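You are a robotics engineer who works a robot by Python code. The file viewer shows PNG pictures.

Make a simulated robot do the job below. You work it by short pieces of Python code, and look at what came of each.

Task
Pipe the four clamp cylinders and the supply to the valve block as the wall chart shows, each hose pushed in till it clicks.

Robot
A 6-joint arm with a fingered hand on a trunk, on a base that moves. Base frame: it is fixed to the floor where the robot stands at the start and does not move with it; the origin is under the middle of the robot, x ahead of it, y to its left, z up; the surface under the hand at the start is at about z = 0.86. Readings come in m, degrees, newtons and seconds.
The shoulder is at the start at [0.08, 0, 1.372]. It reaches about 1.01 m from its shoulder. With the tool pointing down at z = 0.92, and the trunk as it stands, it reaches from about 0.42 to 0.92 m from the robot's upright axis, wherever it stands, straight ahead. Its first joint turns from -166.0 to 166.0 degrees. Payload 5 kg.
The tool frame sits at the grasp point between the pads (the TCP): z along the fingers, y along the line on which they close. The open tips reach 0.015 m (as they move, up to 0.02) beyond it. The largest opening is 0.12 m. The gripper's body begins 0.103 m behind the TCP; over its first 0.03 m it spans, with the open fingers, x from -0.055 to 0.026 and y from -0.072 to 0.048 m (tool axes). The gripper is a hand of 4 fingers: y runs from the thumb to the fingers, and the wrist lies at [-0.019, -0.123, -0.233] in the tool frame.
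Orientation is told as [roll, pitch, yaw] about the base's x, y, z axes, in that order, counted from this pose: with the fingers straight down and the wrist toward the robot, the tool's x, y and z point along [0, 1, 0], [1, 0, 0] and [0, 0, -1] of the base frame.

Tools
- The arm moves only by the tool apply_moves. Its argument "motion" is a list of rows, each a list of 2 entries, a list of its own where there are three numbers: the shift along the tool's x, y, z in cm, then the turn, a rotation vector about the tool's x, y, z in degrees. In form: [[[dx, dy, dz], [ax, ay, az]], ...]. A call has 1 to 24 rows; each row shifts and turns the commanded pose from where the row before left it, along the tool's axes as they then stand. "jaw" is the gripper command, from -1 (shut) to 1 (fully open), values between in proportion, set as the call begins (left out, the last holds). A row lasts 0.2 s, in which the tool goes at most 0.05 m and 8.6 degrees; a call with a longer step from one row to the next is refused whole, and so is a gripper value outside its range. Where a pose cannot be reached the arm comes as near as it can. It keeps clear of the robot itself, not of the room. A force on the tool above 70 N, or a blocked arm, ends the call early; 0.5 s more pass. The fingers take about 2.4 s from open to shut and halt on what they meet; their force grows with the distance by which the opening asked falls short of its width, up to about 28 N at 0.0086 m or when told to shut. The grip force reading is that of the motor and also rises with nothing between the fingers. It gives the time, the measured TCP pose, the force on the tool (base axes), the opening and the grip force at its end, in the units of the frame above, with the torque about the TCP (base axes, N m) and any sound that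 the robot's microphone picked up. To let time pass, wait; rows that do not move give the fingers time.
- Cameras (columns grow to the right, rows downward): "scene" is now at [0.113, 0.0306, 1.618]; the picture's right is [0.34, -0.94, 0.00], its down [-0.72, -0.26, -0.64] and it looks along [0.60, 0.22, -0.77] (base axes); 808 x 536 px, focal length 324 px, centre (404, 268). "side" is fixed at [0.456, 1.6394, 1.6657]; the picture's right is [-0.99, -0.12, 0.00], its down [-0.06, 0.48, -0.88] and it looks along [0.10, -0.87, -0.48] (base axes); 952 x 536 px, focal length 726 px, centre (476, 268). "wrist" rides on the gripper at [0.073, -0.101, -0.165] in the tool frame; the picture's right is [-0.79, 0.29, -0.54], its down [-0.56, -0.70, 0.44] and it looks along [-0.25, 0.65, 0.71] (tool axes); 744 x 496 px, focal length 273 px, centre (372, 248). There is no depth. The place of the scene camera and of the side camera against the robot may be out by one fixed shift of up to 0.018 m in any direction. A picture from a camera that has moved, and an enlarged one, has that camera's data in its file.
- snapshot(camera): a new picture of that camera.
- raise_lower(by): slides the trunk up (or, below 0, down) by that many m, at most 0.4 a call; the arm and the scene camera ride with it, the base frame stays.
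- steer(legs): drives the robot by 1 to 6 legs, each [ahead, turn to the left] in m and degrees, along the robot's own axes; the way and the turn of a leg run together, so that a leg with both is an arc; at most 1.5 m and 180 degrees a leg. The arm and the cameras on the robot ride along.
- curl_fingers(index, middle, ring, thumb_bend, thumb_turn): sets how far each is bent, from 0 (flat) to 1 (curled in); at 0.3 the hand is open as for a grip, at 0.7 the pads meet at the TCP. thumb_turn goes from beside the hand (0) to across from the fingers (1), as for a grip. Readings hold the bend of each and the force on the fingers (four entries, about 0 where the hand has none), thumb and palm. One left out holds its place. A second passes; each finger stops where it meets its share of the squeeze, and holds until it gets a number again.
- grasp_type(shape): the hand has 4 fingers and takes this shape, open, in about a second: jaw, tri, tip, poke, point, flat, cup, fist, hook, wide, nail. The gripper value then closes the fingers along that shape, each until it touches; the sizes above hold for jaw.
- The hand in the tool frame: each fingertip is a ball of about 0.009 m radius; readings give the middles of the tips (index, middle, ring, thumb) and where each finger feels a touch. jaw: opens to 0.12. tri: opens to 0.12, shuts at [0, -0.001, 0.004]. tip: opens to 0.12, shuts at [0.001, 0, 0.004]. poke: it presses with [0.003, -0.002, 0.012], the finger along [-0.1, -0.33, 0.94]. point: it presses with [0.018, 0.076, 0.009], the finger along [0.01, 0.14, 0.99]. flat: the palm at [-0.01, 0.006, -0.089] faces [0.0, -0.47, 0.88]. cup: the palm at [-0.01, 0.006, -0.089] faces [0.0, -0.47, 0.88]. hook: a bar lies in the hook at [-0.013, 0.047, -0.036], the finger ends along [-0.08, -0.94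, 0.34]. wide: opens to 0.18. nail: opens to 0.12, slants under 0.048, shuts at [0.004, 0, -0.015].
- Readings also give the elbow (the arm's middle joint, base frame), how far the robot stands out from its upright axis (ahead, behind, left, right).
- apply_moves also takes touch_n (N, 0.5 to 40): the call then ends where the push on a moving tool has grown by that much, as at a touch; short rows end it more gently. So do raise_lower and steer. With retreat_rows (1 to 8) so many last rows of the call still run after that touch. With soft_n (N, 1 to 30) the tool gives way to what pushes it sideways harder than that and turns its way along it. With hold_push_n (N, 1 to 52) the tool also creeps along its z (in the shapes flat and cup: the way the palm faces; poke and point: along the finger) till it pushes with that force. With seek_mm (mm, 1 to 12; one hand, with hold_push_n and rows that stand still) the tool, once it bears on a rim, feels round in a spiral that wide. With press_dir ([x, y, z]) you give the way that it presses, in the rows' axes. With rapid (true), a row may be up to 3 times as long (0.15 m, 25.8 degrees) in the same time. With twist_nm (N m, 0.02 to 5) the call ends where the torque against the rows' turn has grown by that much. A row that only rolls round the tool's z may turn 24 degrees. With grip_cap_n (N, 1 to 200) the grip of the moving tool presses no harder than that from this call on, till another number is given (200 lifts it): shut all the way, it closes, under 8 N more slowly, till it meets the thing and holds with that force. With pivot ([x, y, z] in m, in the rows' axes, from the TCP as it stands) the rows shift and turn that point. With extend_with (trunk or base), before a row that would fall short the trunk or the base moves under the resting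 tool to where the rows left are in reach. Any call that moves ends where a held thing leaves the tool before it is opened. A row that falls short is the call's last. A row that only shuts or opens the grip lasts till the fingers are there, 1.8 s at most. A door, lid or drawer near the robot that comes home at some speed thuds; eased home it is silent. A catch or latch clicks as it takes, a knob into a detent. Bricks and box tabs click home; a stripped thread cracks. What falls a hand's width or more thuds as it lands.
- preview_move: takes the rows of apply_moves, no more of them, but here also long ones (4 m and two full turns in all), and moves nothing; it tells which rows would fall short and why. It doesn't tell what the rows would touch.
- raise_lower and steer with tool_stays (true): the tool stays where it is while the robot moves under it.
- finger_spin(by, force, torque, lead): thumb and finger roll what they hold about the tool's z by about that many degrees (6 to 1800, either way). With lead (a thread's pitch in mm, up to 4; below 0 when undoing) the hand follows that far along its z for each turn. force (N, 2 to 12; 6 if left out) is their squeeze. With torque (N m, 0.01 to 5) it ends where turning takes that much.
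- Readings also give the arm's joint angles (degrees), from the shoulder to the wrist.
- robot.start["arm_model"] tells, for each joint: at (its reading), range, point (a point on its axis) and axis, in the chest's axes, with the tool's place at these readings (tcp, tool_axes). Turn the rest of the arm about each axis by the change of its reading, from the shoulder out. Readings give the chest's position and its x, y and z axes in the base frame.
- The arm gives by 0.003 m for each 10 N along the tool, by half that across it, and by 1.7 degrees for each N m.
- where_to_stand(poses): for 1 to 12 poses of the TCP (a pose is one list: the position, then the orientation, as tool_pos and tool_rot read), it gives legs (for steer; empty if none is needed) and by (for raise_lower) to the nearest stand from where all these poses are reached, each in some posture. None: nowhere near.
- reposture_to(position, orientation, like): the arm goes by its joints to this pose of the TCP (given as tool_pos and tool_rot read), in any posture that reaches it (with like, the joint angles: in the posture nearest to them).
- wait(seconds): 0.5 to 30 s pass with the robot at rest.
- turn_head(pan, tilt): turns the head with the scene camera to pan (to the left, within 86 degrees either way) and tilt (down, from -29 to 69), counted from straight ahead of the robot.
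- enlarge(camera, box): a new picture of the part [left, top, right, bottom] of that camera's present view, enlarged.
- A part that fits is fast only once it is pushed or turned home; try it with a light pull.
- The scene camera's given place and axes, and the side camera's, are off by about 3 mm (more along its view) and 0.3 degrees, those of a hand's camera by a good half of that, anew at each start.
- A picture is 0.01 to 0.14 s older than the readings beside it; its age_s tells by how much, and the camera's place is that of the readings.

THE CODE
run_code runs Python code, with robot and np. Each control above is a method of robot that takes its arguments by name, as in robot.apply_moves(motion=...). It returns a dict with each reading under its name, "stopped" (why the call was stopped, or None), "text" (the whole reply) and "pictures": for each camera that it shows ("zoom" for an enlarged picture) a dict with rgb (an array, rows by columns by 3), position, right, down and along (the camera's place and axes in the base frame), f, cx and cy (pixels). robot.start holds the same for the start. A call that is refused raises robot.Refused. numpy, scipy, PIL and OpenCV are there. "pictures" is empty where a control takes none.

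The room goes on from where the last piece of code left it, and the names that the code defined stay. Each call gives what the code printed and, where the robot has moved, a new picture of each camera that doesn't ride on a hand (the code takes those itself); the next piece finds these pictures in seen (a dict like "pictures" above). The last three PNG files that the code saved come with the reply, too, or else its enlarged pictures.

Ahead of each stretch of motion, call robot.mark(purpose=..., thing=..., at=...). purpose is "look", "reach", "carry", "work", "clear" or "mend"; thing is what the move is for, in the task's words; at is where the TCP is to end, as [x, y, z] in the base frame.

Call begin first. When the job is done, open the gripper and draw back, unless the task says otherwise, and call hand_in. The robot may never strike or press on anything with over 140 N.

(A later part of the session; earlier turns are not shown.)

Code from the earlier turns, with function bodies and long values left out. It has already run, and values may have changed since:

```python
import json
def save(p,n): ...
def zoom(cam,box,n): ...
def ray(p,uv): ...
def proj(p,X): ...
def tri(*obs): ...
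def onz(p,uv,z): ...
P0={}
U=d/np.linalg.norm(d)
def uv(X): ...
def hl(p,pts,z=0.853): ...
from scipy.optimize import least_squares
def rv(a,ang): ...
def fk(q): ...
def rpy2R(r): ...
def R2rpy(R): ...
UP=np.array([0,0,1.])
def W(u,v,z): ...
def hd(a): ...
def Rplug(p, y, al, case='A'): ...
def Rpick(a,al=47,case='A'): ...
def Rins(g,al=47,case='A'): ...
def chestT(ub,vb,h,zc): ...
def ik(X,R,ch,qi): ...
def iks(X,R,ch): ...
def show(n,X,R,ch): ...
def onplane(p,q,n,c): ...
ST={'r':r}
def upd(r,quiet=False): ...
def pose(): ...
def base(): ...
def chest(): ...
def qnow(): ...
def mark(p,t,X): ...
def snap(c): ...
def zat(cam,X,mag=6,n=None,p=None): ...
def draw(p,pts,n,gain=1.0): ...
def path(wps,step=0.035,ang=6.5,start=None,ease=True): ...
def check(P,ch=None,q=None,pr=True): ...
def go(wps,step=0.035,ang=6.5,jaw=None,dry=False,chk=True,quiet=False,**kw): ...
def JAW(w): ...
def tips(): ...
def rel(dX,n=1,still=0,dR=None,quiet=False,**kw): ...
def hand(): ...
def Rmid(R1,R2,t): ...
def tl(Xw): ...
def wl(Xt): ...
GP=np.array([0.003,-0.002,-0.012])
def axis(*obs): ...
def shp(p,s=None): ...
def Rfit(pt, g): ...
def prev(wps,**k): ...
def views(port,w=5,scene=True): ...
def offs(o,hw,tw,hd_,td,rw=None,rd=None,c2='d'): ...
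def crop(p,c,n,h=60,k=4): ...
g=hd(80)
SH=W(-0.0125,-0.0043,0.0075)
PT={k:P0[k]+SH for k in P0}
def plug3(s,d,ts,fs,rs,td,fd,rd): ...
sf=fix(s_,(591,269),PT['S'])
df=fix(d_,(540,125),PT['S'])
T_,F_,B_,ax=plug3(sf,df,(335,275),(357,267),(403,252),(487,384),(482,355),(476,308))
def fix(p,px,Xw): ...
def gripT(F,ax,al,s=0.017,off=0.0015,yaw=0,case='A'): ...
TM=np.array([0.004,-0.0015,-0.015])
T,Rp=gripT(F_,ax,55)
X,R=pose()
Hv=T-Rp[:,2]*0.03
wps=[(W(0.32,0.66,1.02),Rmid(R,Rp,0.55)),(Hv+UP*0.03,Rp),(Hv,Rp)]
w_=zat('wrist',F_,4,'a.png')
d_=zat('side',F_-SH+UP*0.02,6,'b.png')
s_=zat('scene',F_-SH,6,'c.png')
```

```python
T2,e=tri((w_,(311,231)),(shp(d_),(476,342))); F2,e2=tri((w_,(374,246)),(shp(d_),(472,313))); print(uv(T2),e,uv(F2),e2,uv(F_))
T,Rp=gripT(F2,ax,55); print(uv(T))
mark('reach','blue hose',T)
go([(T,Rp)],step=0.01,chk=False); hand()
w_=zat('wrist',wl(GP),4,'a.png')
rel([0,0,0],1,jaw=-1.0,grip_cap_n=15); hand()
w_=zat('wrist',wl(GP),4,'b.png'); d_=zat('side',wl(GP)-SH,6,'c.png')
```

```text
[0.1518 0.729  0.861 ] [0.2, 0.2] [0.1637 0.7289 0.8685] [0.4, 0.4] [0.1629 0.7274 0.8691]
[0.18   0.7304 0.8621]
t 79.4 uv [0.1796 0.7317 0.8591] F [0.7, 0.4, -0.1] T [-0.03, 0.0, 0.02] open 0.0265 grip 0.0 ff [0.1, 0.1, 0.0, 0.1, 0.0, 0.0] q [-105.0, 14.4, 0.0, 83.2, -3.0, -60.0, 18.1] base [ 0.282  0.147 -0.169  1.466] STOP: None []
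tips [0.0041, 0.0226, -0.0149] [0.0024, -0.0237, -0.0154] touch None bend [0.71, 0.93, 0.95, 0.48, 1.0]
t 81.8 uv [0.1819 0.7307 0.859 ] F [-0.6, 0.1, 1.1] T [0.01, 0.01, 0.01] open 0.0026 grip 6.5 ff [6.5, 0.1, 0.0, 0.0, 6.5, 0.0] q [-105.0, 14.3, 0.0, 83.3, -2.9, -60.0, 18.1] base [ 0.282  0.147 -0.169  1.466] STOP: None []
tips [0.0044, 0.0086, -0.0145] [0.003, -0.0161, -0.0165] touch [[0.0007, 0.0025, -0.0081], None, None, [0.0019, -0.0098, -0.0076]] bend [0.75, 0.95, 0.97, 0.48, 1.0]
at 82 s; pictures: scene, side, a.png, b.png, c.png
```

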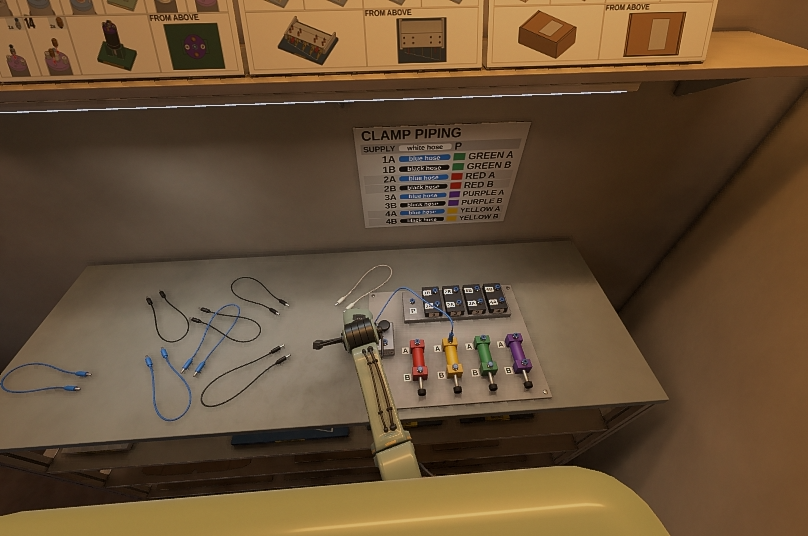

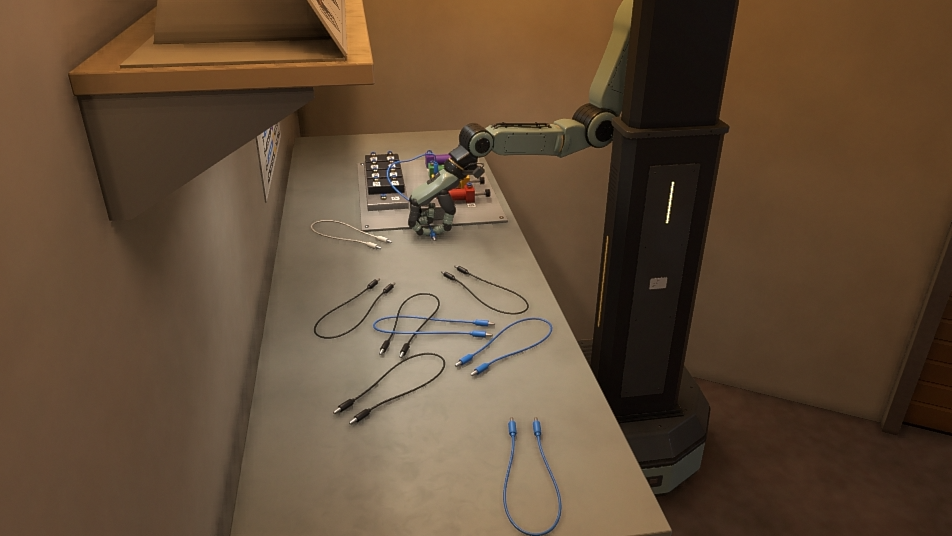

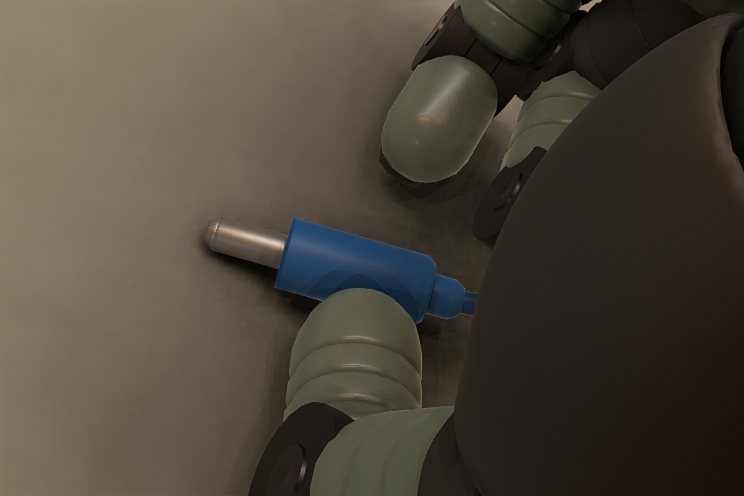

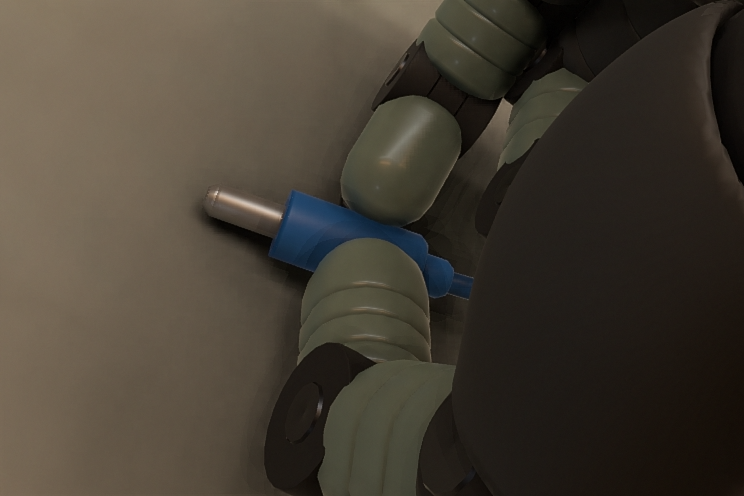

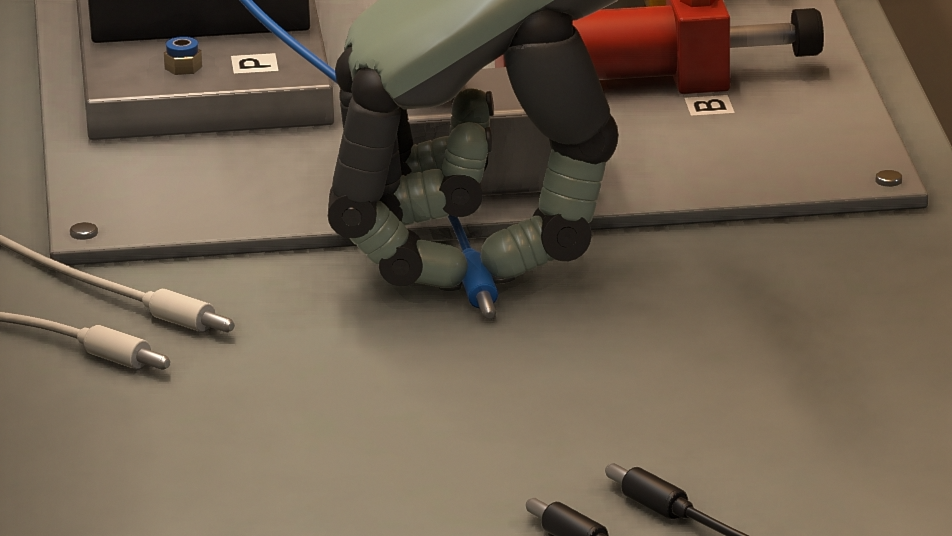

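```python
def cmd_off():
    t=robot.preview_move(motion=[[[0,0,0],[0,0,0]]])['text']; a=np.array(json.loads(t[t.index('[['):t.index(']]')+2]))
    X,R=pose(); f=np.array(ST['r']['fingertips']); return (a-(X+f@R.T)).mean(0)
print('cmd-meas',uv(cmd_off()))
X,R=pose(); al=np.radians(62); pt=np.array([np.sin(al),-0.03,np.cos(al)]); tipT=GP+pt*0.031
Ri=Rfit(pt,-18); T=PT['4A']+UP*0.035-Ri@tipT
wps=[(X+UP*0.07+U*0.005,R),(W(0.26,0.80,1.08),Rmid(R,Ri,0.45)),(W(0.45,0.86,1.11),Rmid(R,Ri,0.9)),(W(0.61,0.82,1.05),Ri),(T,Ri)]
prev(wps,step=0.03)
mark('carry','blue hose',T)
rel([0,0,0],1,grip_cap_n=200,quiet=True)
go(wps,step=0.03,chk=False); hand()
o=views('4A',4.5)
```

```text
cmd-meas [-0.0013  0.0002  0.002 ]
rows 26 maxerr 0.0000 maxstep [2. 4. 4. 5. 6. 2.] qmin [-109.   14.   55.  -66.  -95.   -1.] qmax [-83.  46.  96.  -2. -60.  18.] end [-83.  35.  55. -66. -63.   8.] elbow min z 1.08 end elbow [0.39 0.41 1.15]
preview: every row is in reach
fingertips at the last pose, as now bent (base frame): [[0.961, -0.387, 0.995], [0.948, -0.351, 1.032], [0.943, -0.354, 1.055], [0.936, -0.385, 0.997]]
t 89.0 uv [0.6505 0.8019 0.991 ] F [0.4, 0.1, -0.8] T [0.0, 0.02, -0.02] open 0.0011 grip 13.0 ff [14.0, 0.0, 0.0, 0.0, 14.7, 0.1] q [-83.6, 34.3, 0.0, 55.9, -66.4, -63.0, 7.9] base [ 0.282  0.147 -0.169  1.466] STOP: None []
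tips [0.005, 0.0074, -0.0147] [0.0033, -0.0154, -0.0155] touch [[0.0028, 0.0018, -0.0094], None, None, [0.0028, -0.0092, -0.009]] bend [0.75, 1.0, 1.0, 0.48, 1.0]
at 89 s; pictures: scene, side, a.png, b.png, c.png
```

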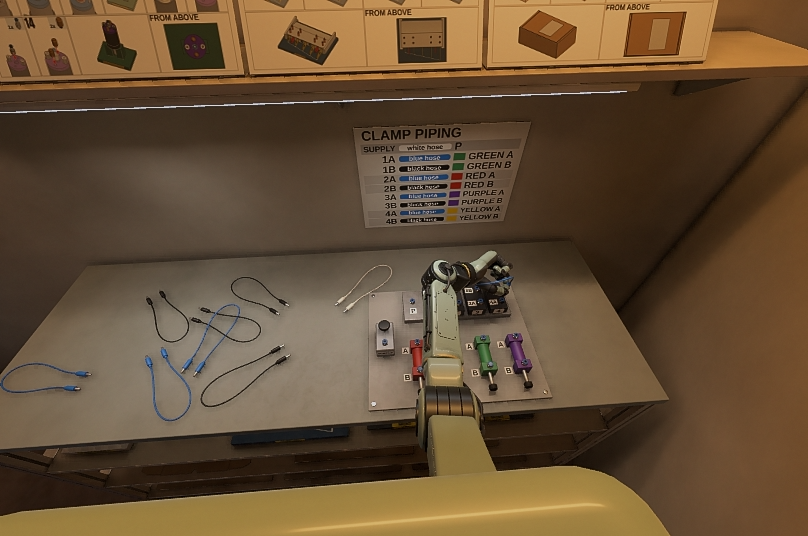

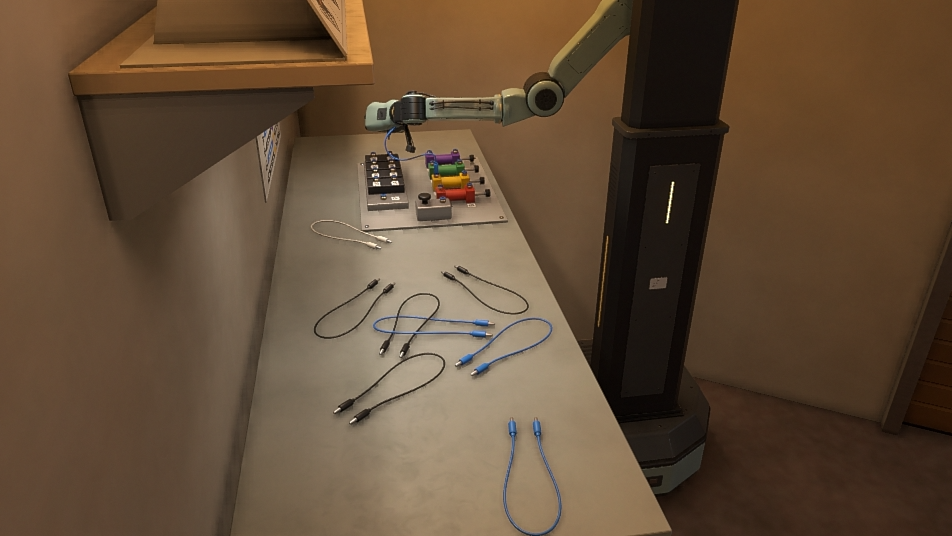

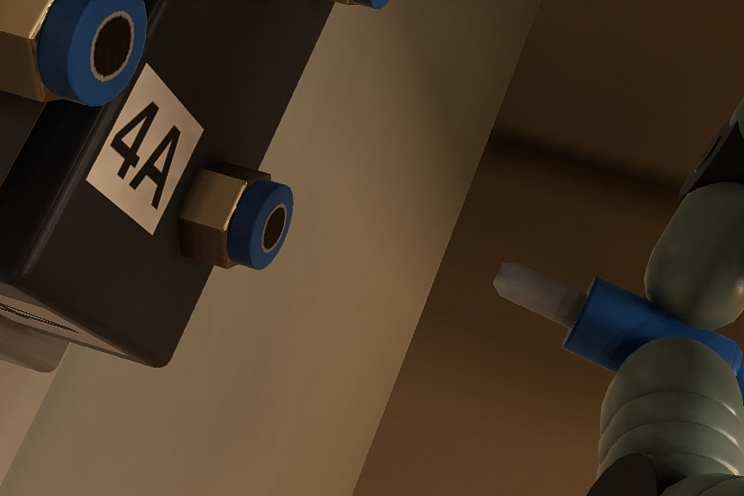

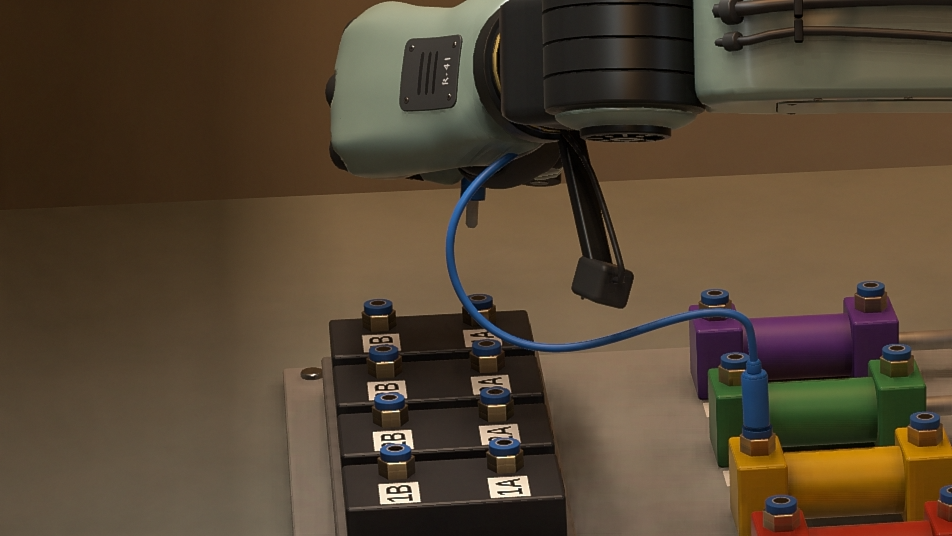

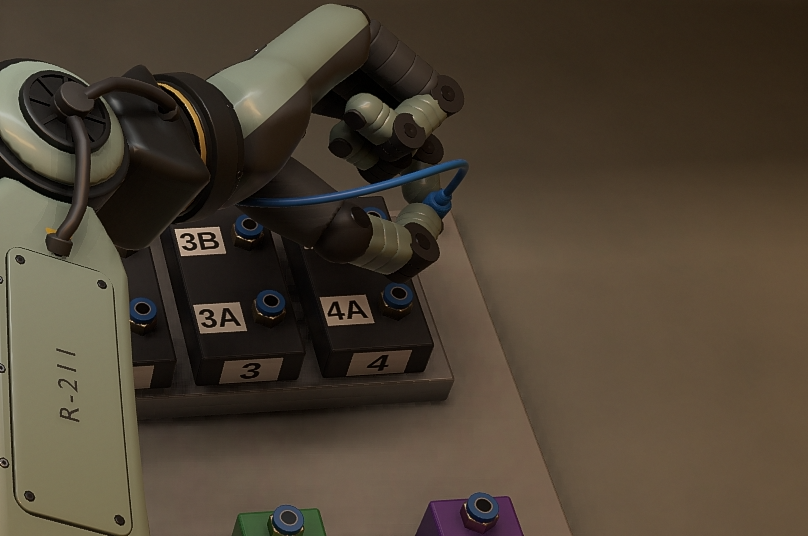

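```python
LS=0.0140; LV=0.0265
def fitplug(port,obs,yw=1.0):
    # obs: list of (pic, is_fixed_cam, hole px or None, {dist from tip: px})
    X,R=pose(); f=np.array(ST['r']['fingertips']); mid=(f[0]+f[3])/2
    Hh=PT[port].copy() if port else None
    ow=[a for a in obs if not a[1]]
    if port and ow and ow[0][2] is not None:
        o_,d_=ray(ow[0][0],ow[0][2]); Hh=o_+d_*((Hh-o_)@d_)
    cams=[]
    for p,fx,h,pts in obs:
        q=(fix(p,h,Hh) if h is not None else shp(p)) if fx else p
        cams.append((q,pts,0.0005 if fx else 0.0002))
    def model(x): 
        a=np.array([np.sin(x[3])*np.cos(x[4]),np.sin(x[4]),np.cos(x[3])*np.cos(x[4])]); return x[:3],a
    def res(x):
        t,a=model(x); r=[]
        for q,pts,sg in cams:
            for s,px in pts.items():
                o_,d_=ray(q,px); e=X+R@(t-a*s)-o_; r+=list((e-d_*(e@d_))/sg)
        c=t+a*((mid-t)@a); r.append(yw*(c[1]-mid[1]-0.0005)/0.0007); r.append(x[4]/np.radians(8))
        return np.array(r)
    s=least_squares(res,[0.028,-0.002,0.002,1.1,0],x_scale=[.001,.001,.001,.03,.03]); t,a=model(s.x)
    cov=np.linalg.inv(s.jac.T@s.jac); c=t+a*((mid-t)@a)
    print('tipT',t,'alpha %.1f skew %.1f'%tuple(np.degrees(s.x[3:])),'sd',(np.sqrt(np.diag(cov))*[1e3,1e3,1e3,57,57]).round(1),'chi %.1f'%np.linalg.norm(s.fun),'grip from front %.4f off %.4f'%((t-mid)@a-LS,np.linalg.norm(c-mid)))
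    if port: print('hole',uv(Hh),'map diff',uv(Hh-PT[port]),'hole-tip',uv(Hh-X-R@t),'axis',uv(R@a))
    return Hh,t,a
Hh,tipT,pt=fitplug('4A',[(o['w'],0,(277,228),{0:(495,277),LS:(583,315)}),(o['d'],1,(479,299),{0:(471,227),LS:(473,197)}),(o['s'],1,(398,294),{LS+LV+0.005:(444,197)})])
print(uv(tri((o['w'],(277,228)),(shp(o['s']),(398,294)),(shp(o['d']),(479,299)))[0]))
```

```text
tipT [ 0.0302 -0.0022  0.0008] alpha 70.4 skew 2.3 sd [0.3 0.6 1.1 1.6 1. ] chi 5.9 grip from front 0.0159 off 0.0063
hole [0.64   0.8032 0.9261] map diff [-0.0001 -0.0011 -0.0009] hole-tip [ 0.0027 -0.0017 -0.0379] axis [-0.1173  0.1166 -0.9862]
[0.6408 0.8028 0.9252]
at 89 s; pictures: none, as the robot has not moved
```

```python
X,R=pose(); D=Hh-X-R@tipT; print(uv(cmd_off()))
mark('carry','blue hose',X+D+UP*0.004)
rel(D+UP*0.005,3)
o=views('4A',6); o['d']=crop(o['d'],PT['4A']-SH+UP*0.015,'b.png'); o['s']=crop(o['s'],PT['4A']-SH+UP*0.02,'c.png')
```

```text
[-0.0004  0.0005  0.0025]
t 89.9 uv [0.6536 0.8015 0.9603] F [-0.2, 0.2, 0.0] T [0.01, 0.03, -0.02] open 0.0011 grip 12.6 ff [14.0, 0.0, 0.0, 0.1, 14.7, 0.1] q [-83.3, 35.3, 0.0, 48.7, -69.5, -60.3, 14.3] base [ 0.282  0.147 -0.169  1.466] STOP: None []
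at 90 s; pictures: scene, side, a.png, b.png, c.png
```

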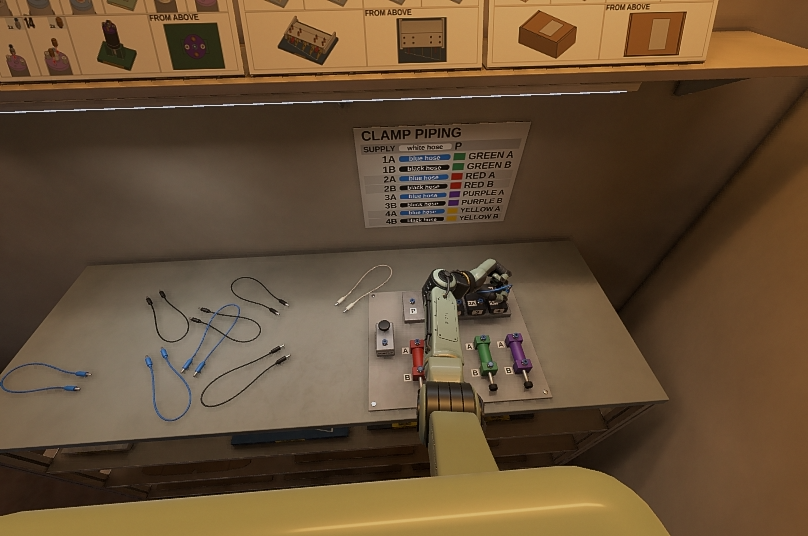

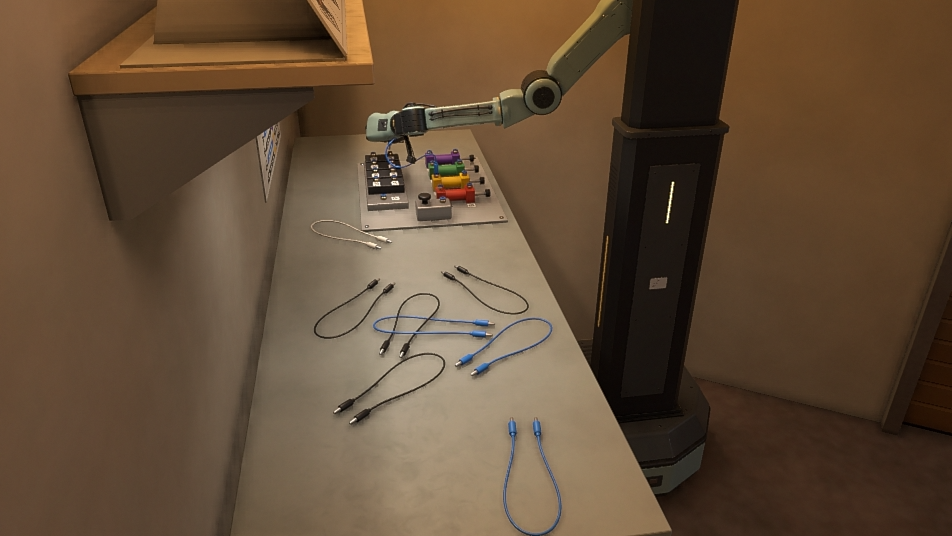

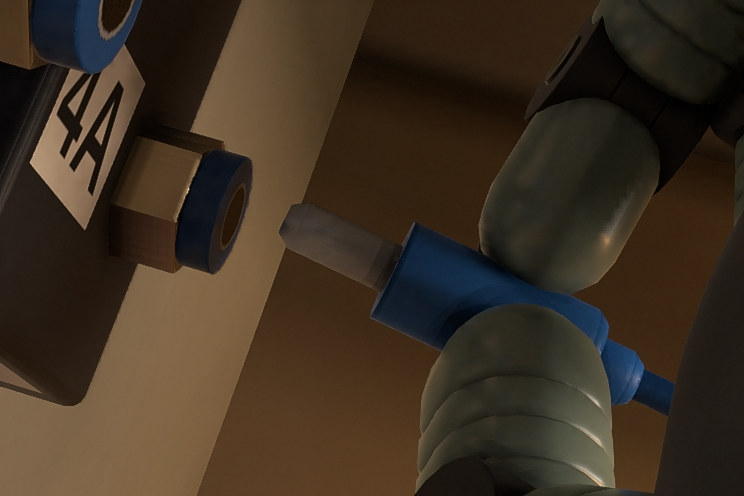

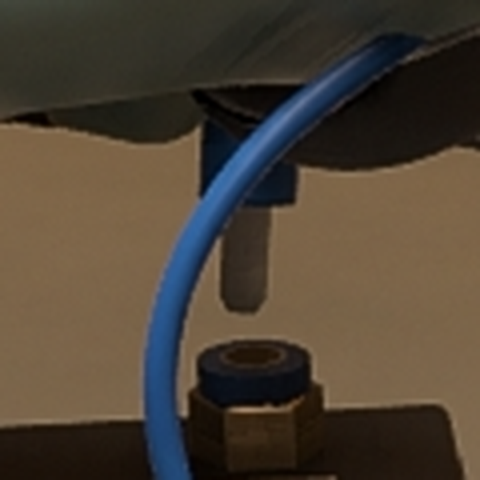

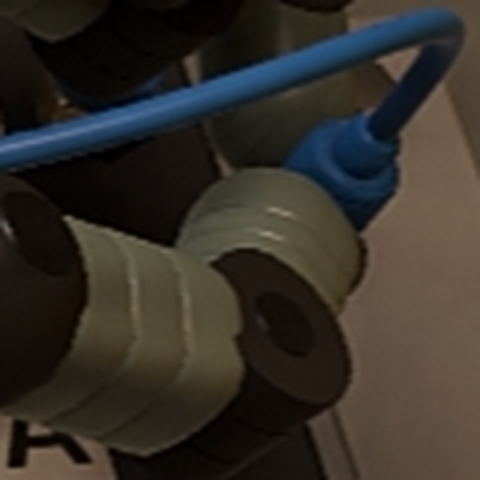

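```python
Hh,tipT,pt=fitplug('4A',[(o['w'],0,(235,215),{0:(282,222),LS:(393,271),LS+LV+0.005:(637,380)}),(o['d'],1,(253,354),{0:(242,311),LS:(249,197)})])
X,R=pose(); D=Hh-X-R@tipT; a=R@pt
mark('work','blue hose',X+D-UP*0.014)
rel(D*[1,1,0]-UP*0.002,1,quiet=True)
r=rel(UP*(D[2]+0.002-0.005),5,touch_n=3.5)
o=views('4A',6,False); o['d']=crop(o['d'],PT['4A']-SH+UP*0.015,'b.png')
```

```text
tipT [ 0.0324 -0.0026  0.0015] alpha 70.9 skew 1.6 sd [0.3 0.7 1.2 2.6 1.5] chi 1.5 grip from front 0.0181 off 0.0064
hole [0.6399 0.8036 0.9252] map diff [-0.0003 -0.0007 -0.0017] hole-tip [ 0.0001 -0.0008 -0.0058] axis [-0.1289  0.1074 -0.9858]
t 91.8 uv [0.6533 0.8011 0.9506] F [0.4, -0.9, 2.8] T [-0.04, 0.04, -0.02] open 0.0011 grip 15.0 ff [13.8, 0.0, 0.1, 0.0, 15.2, 0.0] q [-83.3, 35.6, 0.0, 46.5, -70.5, -59.7, 16.4] base [ 0.282  0.147 -0.169  1.466] STOP: None []
at 92 s; pictures: scene, side, a.png, b.png
```

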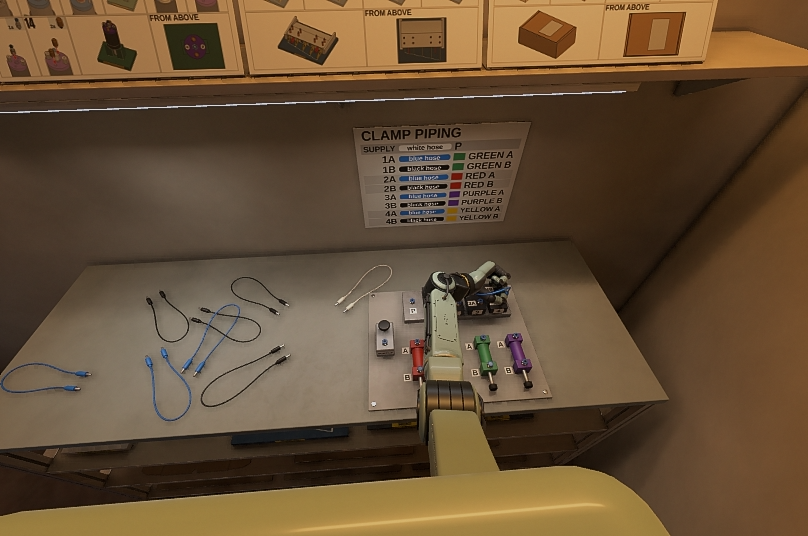

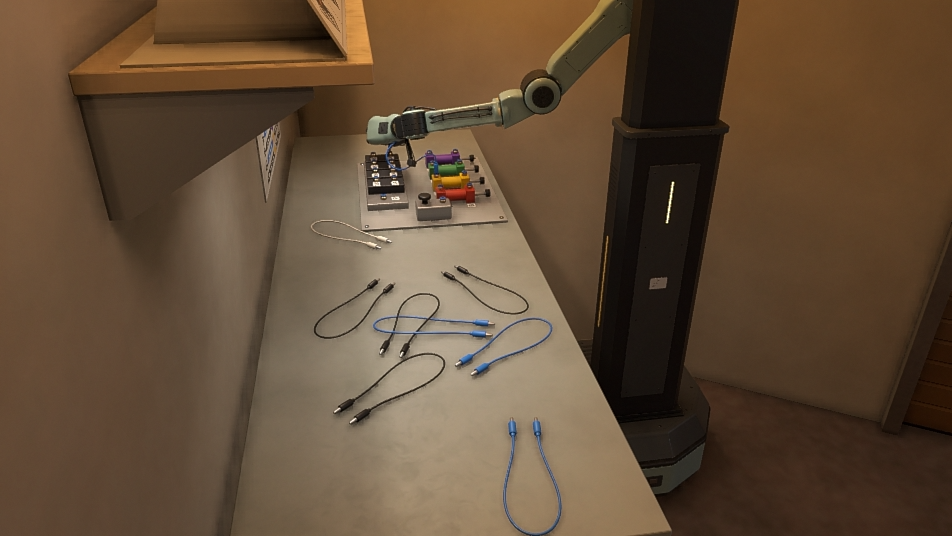

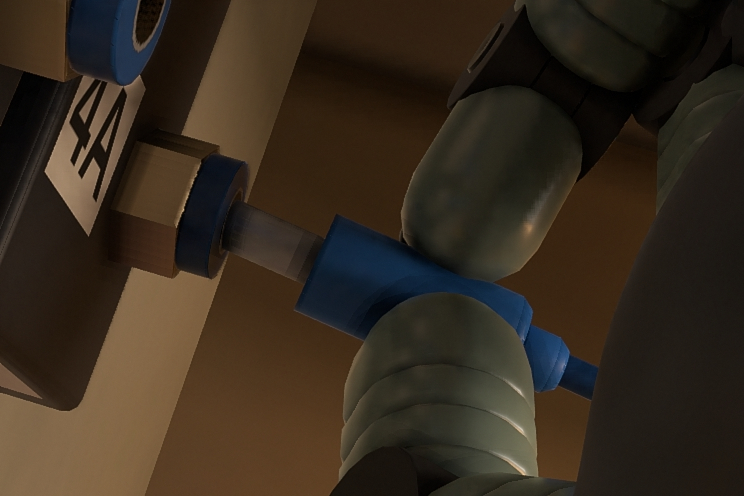

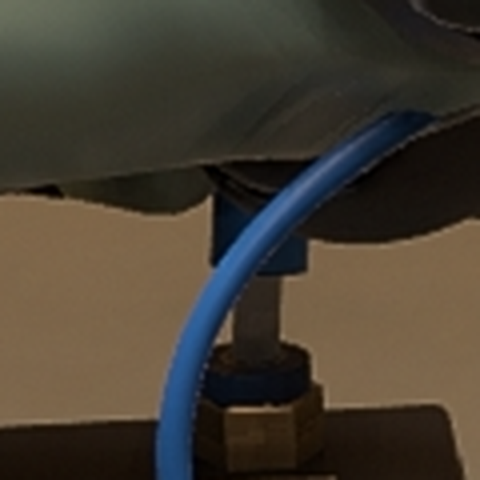

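```python
r=rel(a*[1,1,0]*0.03-UP*0.005,4,touch_n=7)
o=views('4A',6,False); o['d']=crop(o['d'],PT['4A']-SH+UP*0.015,'b.png')
```

```text
t 92.7 uv [0.6538 0.8019 0.9511] F [-0.6, -0.1, 0.6] T [0.02, 0.02, -0.01] open 0.0001 grip 26.6 ff [27.1, 0.1, 0.0, 0.1, 24.0, 0.1] q [-83.3, 35.8, 0.0, 46.4, -70.6, -59.5, 16.7] base [ 0.282  0.147 -0.169  1.466] STOP: stopped in row 1: the force on the tool changed by as much as was asked; the commanded pose now lies on the row's line, as far along as the tool got ["stopped in row 1: the force on the tool changed by as much as was asked; the commanded pose now lies on the row's line, as far along as the tool got"]
at 93 s; pictures: scene, side, a.png, b.png
```

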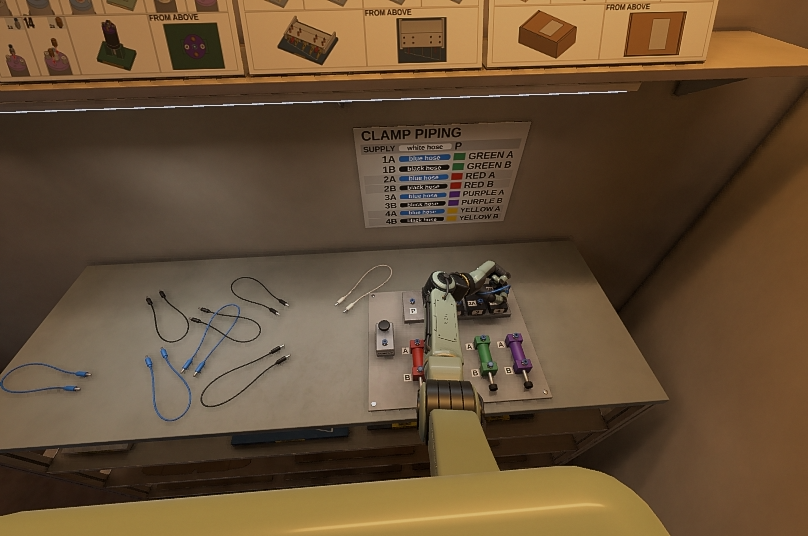

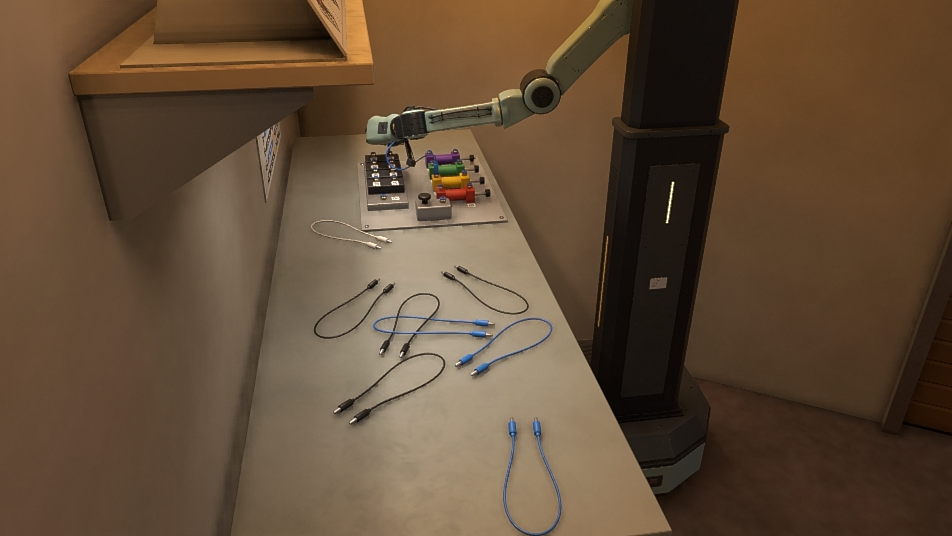

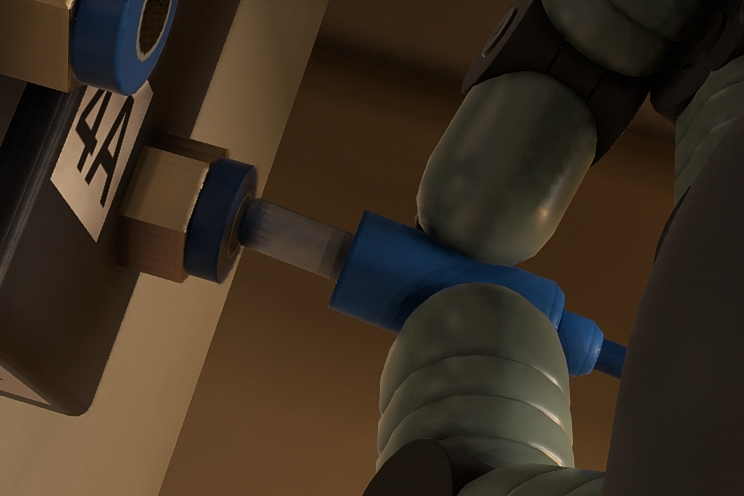

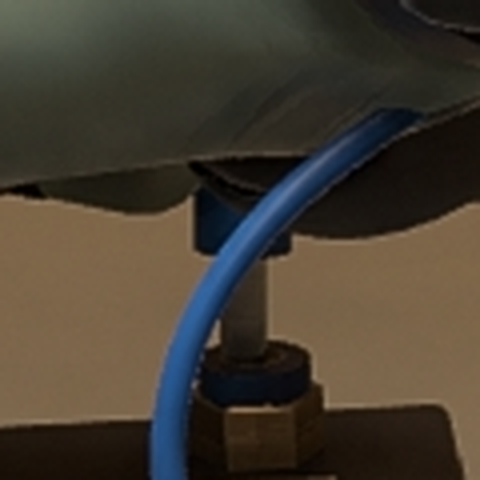

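```python
hand()
Hh,tipT,pt=fitplug('4A',[(o['w'],0,(241,223),{0:(241,218),LS:(349,260),LS+LV+0.005:(598,354)}),(o['d'],1,(253,355),{0:(243,360),LS:(243,247)})]); print(uv(cmd_off()))
```

```text
tips [0.0047, 0.0087, -0.0134] [0.0008, -0.0146, -0.0158] touch [[0.002, 0.0027, -0.0067], None, None, [-0.0005, -0.0076, -0.0063]] bend [0.75, 1.0, 1.0, 0.48, 1.0]
tipT [ 0.0278 -0.0025  0.0019] alpha 67.8 skew -0.1 sd [0.4 0.6 1.1 2.8 1.6] chi 1.5 grip from front 0.0154 off 0.0058
hole [0.6403 0.8029 0.9263] map diff [ 0.0002 -0.0013 -0.0006] hole-tip [-0.002  -0.001   0.0007] axis [-0.0887  0.0678 -0.9937]
[-0.0003 -0.      0.0003]
at 93 s; pictures: scene, side
```

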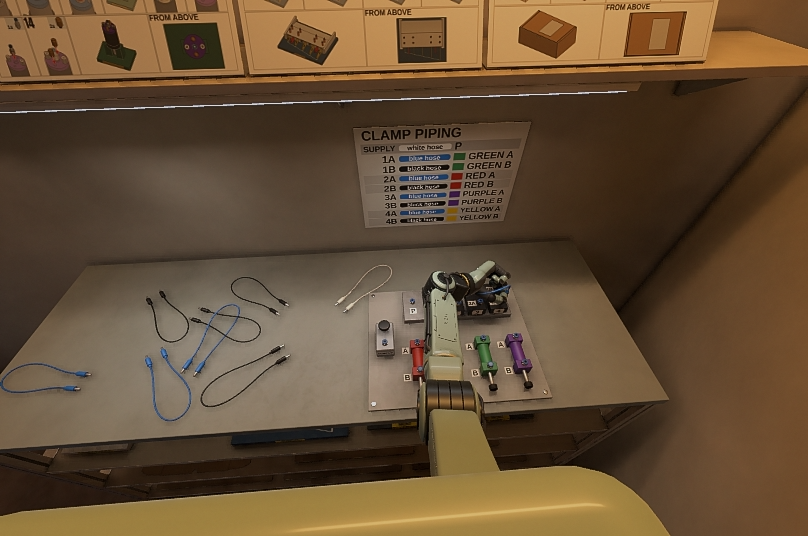

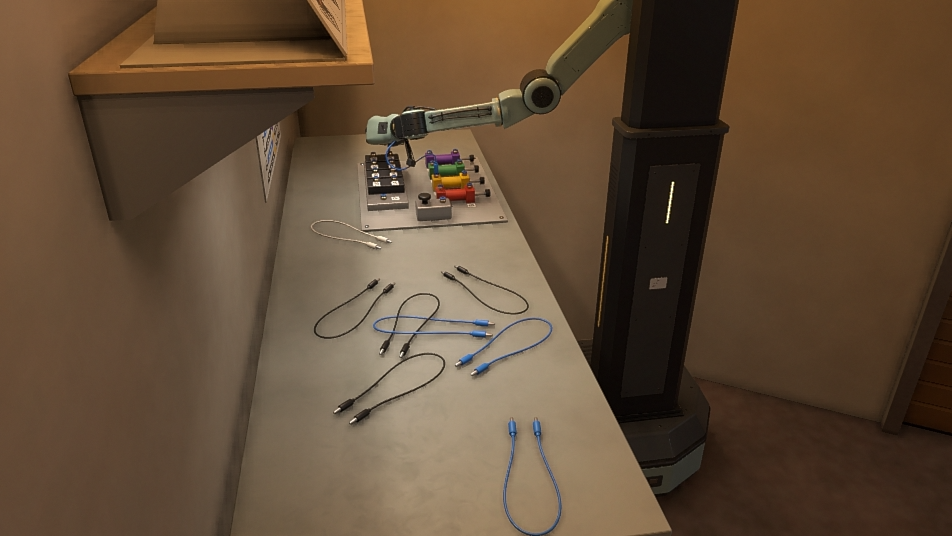

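```python
def align(Hh,tipT,pt,h=0.002,frac=1.0,n=2,**kw):
    X,R=pose(); a=R@pt; w=np.cross(a,-UP); ang=np.arcsin(np.linalg.norm(w))*frac; w/=np.linalg.norm(w)
    R2=rv(w,ang)@R; X2=Hh+UP*h-R2@tipT
    return rel(X2-X,n,dR=w*np.degrees(ang),**kw)
align(Hh,tipT,pt,0.0015,0.9)
o=views('4A',6,False); o['d']=crop(o['d'],PT['4A']-SH+UP*0.015,'b.png')
```

```text
t 93.7 uv [0.6489 0.8026 0.9544] F [-0.1, -0.9, 0.2] T [-0.02, 0.03, -0.02] open 0.0004 grip 12.6 ff [13.8, 0.0, 0.0, 0.1, 14.5, 0.1] q [-84.7, 38.1, 0.0, 40.0, -76.2, -61.4, 18.7] base [ 0.282  0.147 -0.169  1.466] STOP: None []
at 94 s; pictures: scene, side, a.png, b.png
```

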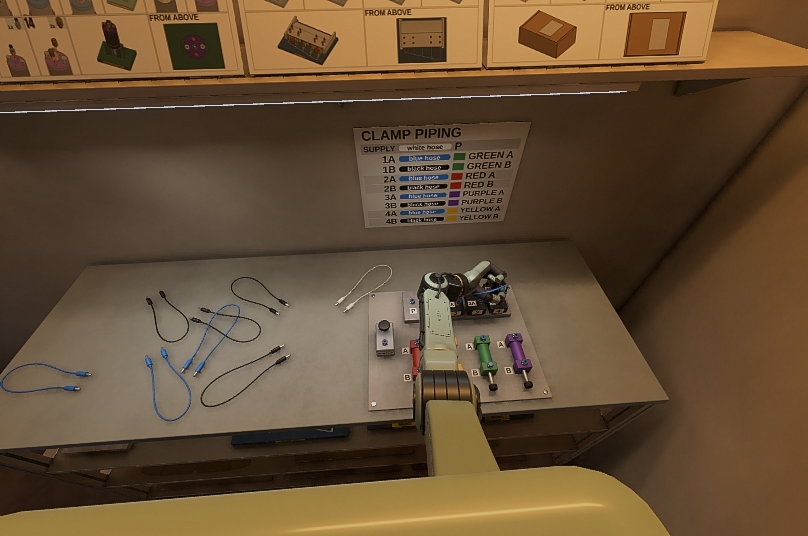

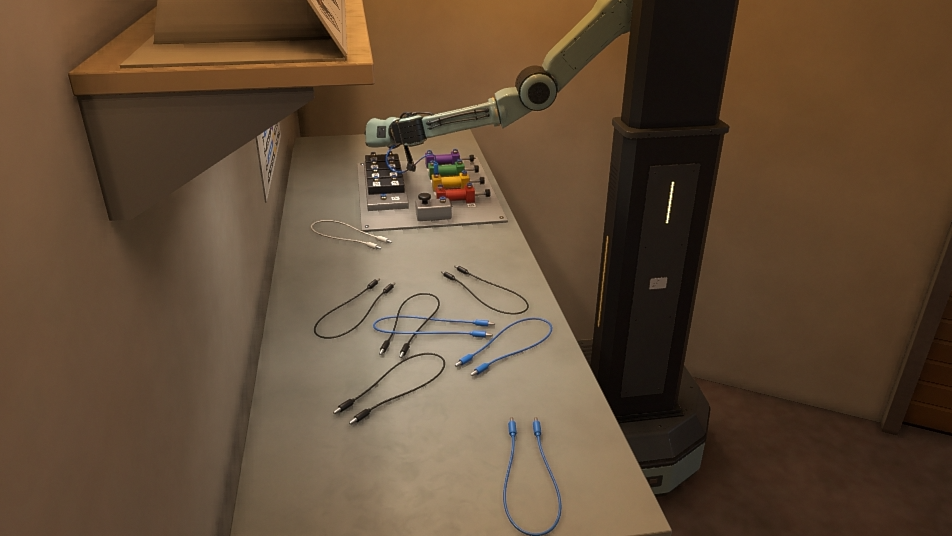

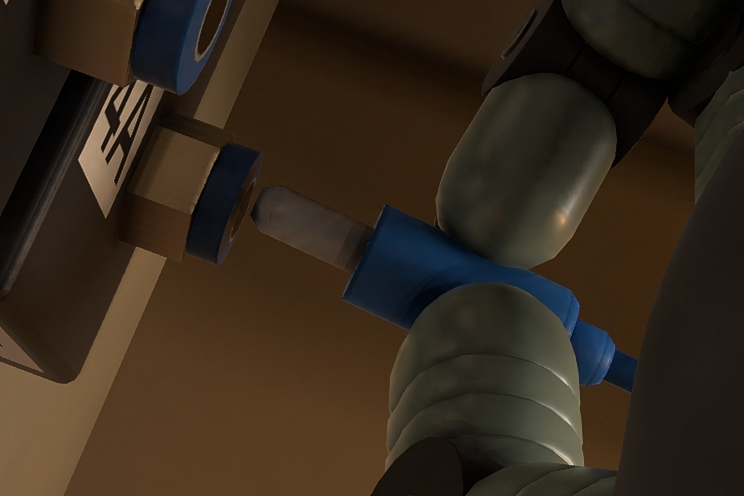

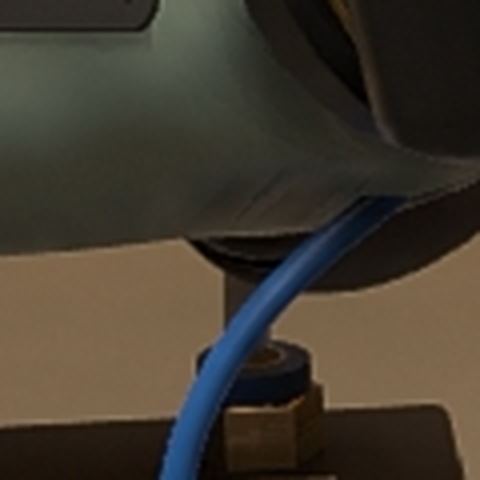

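```python
Hh,tipT,pt=fitplug('4A',[(o['w'],0,(243,206),{0:(253,205),LS:(365,253),LS+LV+0.005:(610,362)}),(o['d'],1,(253,355),{0.008:(247,280)})])
X,R=pose(); D=Hh-X-R@tipT
rel(D*[1,1,0],1,quiet=True)
r=rel(-UP*0.012,6,touch_n=8); hand()
o=views('4A',6,False); o['d']=crop(o['d'],PT['4A']-SH+UP*0.015,'b.png')
```

```text
tipT [ 0.0287 -0.002   0.0015] alpha 69.8 skew 2.1 sd [0.4 0.9 1.4 3.4 1.9] chi 2.9 grip from front 0.0156 off 0.0067
hole [0.6401 0.8036 0.9258] map diff [-0.     -0.0007 -0.0011] hole-tip [ 0.001  -0.0004 -0.0016] axis [-0.0273  0.0551 -0.9981]
t 95.7 uv [0.6514 0.8028 0.9465] F [0.6, -1.5, 5.9] T [0.03, 0.04, -0.02] open 0.0003 grip 28.3 ff [24.9, 0.0, 0.0, 0.0, 25.5, 0.1] q [-84.5, 39.4, 0.0, 35.9, -77.9, -60.5, 22.0] base [ 0.282  0.147 -0.169  1.467] STOP: None []
tips [0.0057, 0.0084, -0.0143] [0.0013, -0.0155, -0.0164] touch [[0.0046, 0.0027, -0.008], None, None, [0.0029, -0.0088, -0.0076]] bend [0.75, 1.0, 1.0, 0.48, 1.0]
at 96 s; pictures: scene, side, a.png, b.png
```

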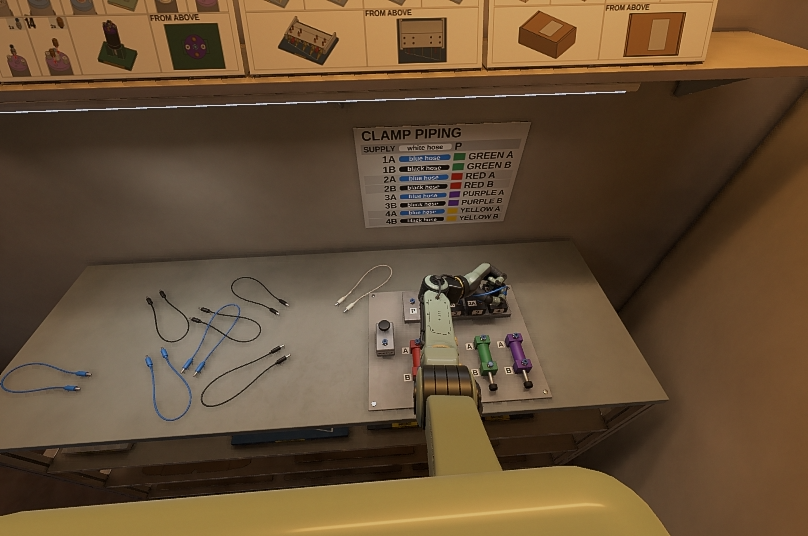

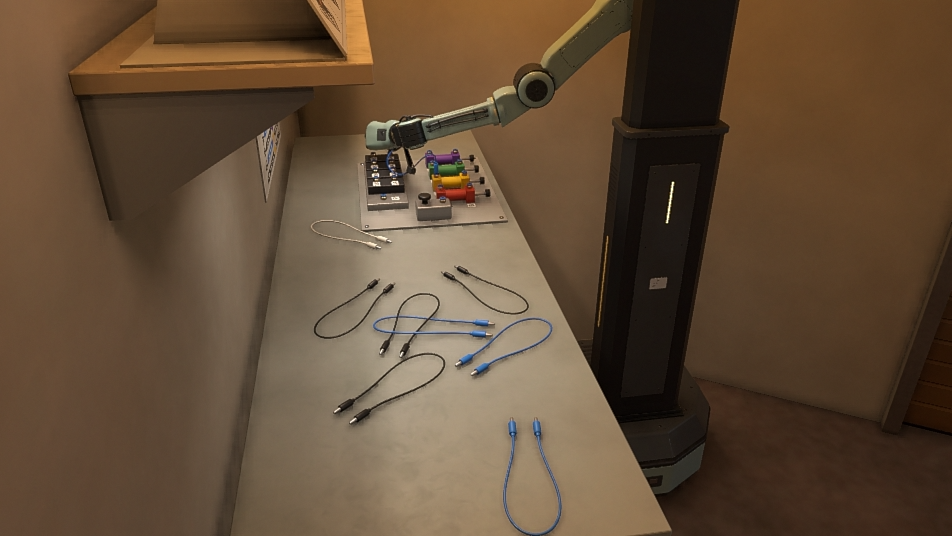

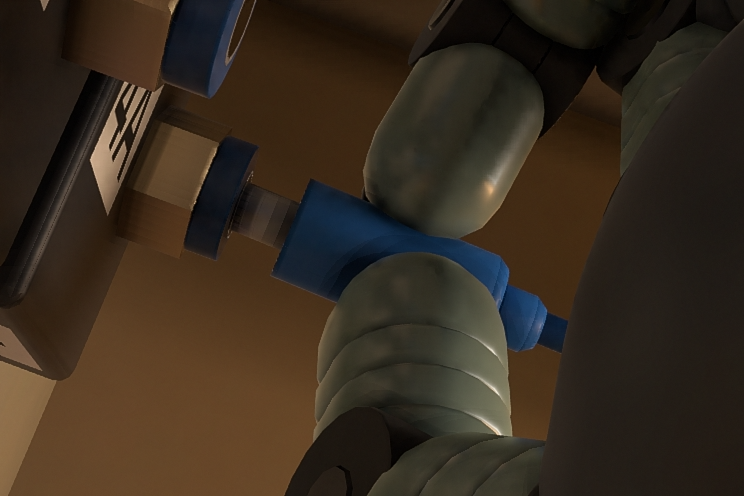

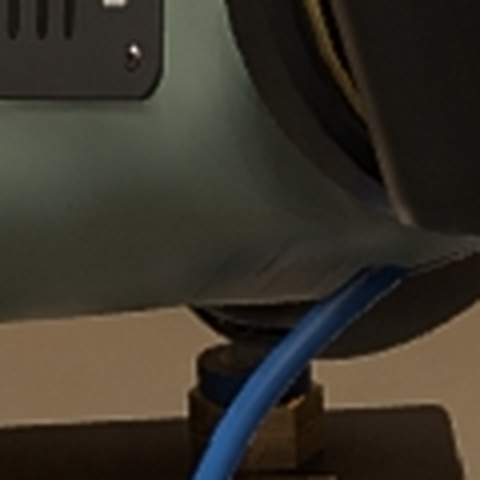

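```python
def home(d=0.016,tn=17):
    r=rel(-UP*d,8,touch_n=tn); hand(); return r
r=home(0.0165)
o=views('4A',6,False)
```

```text
t 97.6 uv [0.6493 0.8044 0.9339] F [-0.6, 2.7, 15.0] T [0.16, 0.03, -0.07] open 0.0006 grip 28.1 ff [30.1, 0.0, 0.0, 0.1, 27.6, 0.0] q [-84.6, 42.4, 0.0, 27.7, -81.0, -59.6, 28.1] base [ 0.282  0.147 -0.169  1.468] STOP: None ['heard: snap']
tips [0.0054, 0.0085, -0.014] [0.0, -0.0152, -0.0158] touch [[0.0013, 0.0039, -0.0077], None, None, [-0.0009, -0.0084, -0.008]] bend [0.75, 1.0, 1.0, 0.48, 1.0]
at 98 s; pictures: scene, side, a.png, b.png
```

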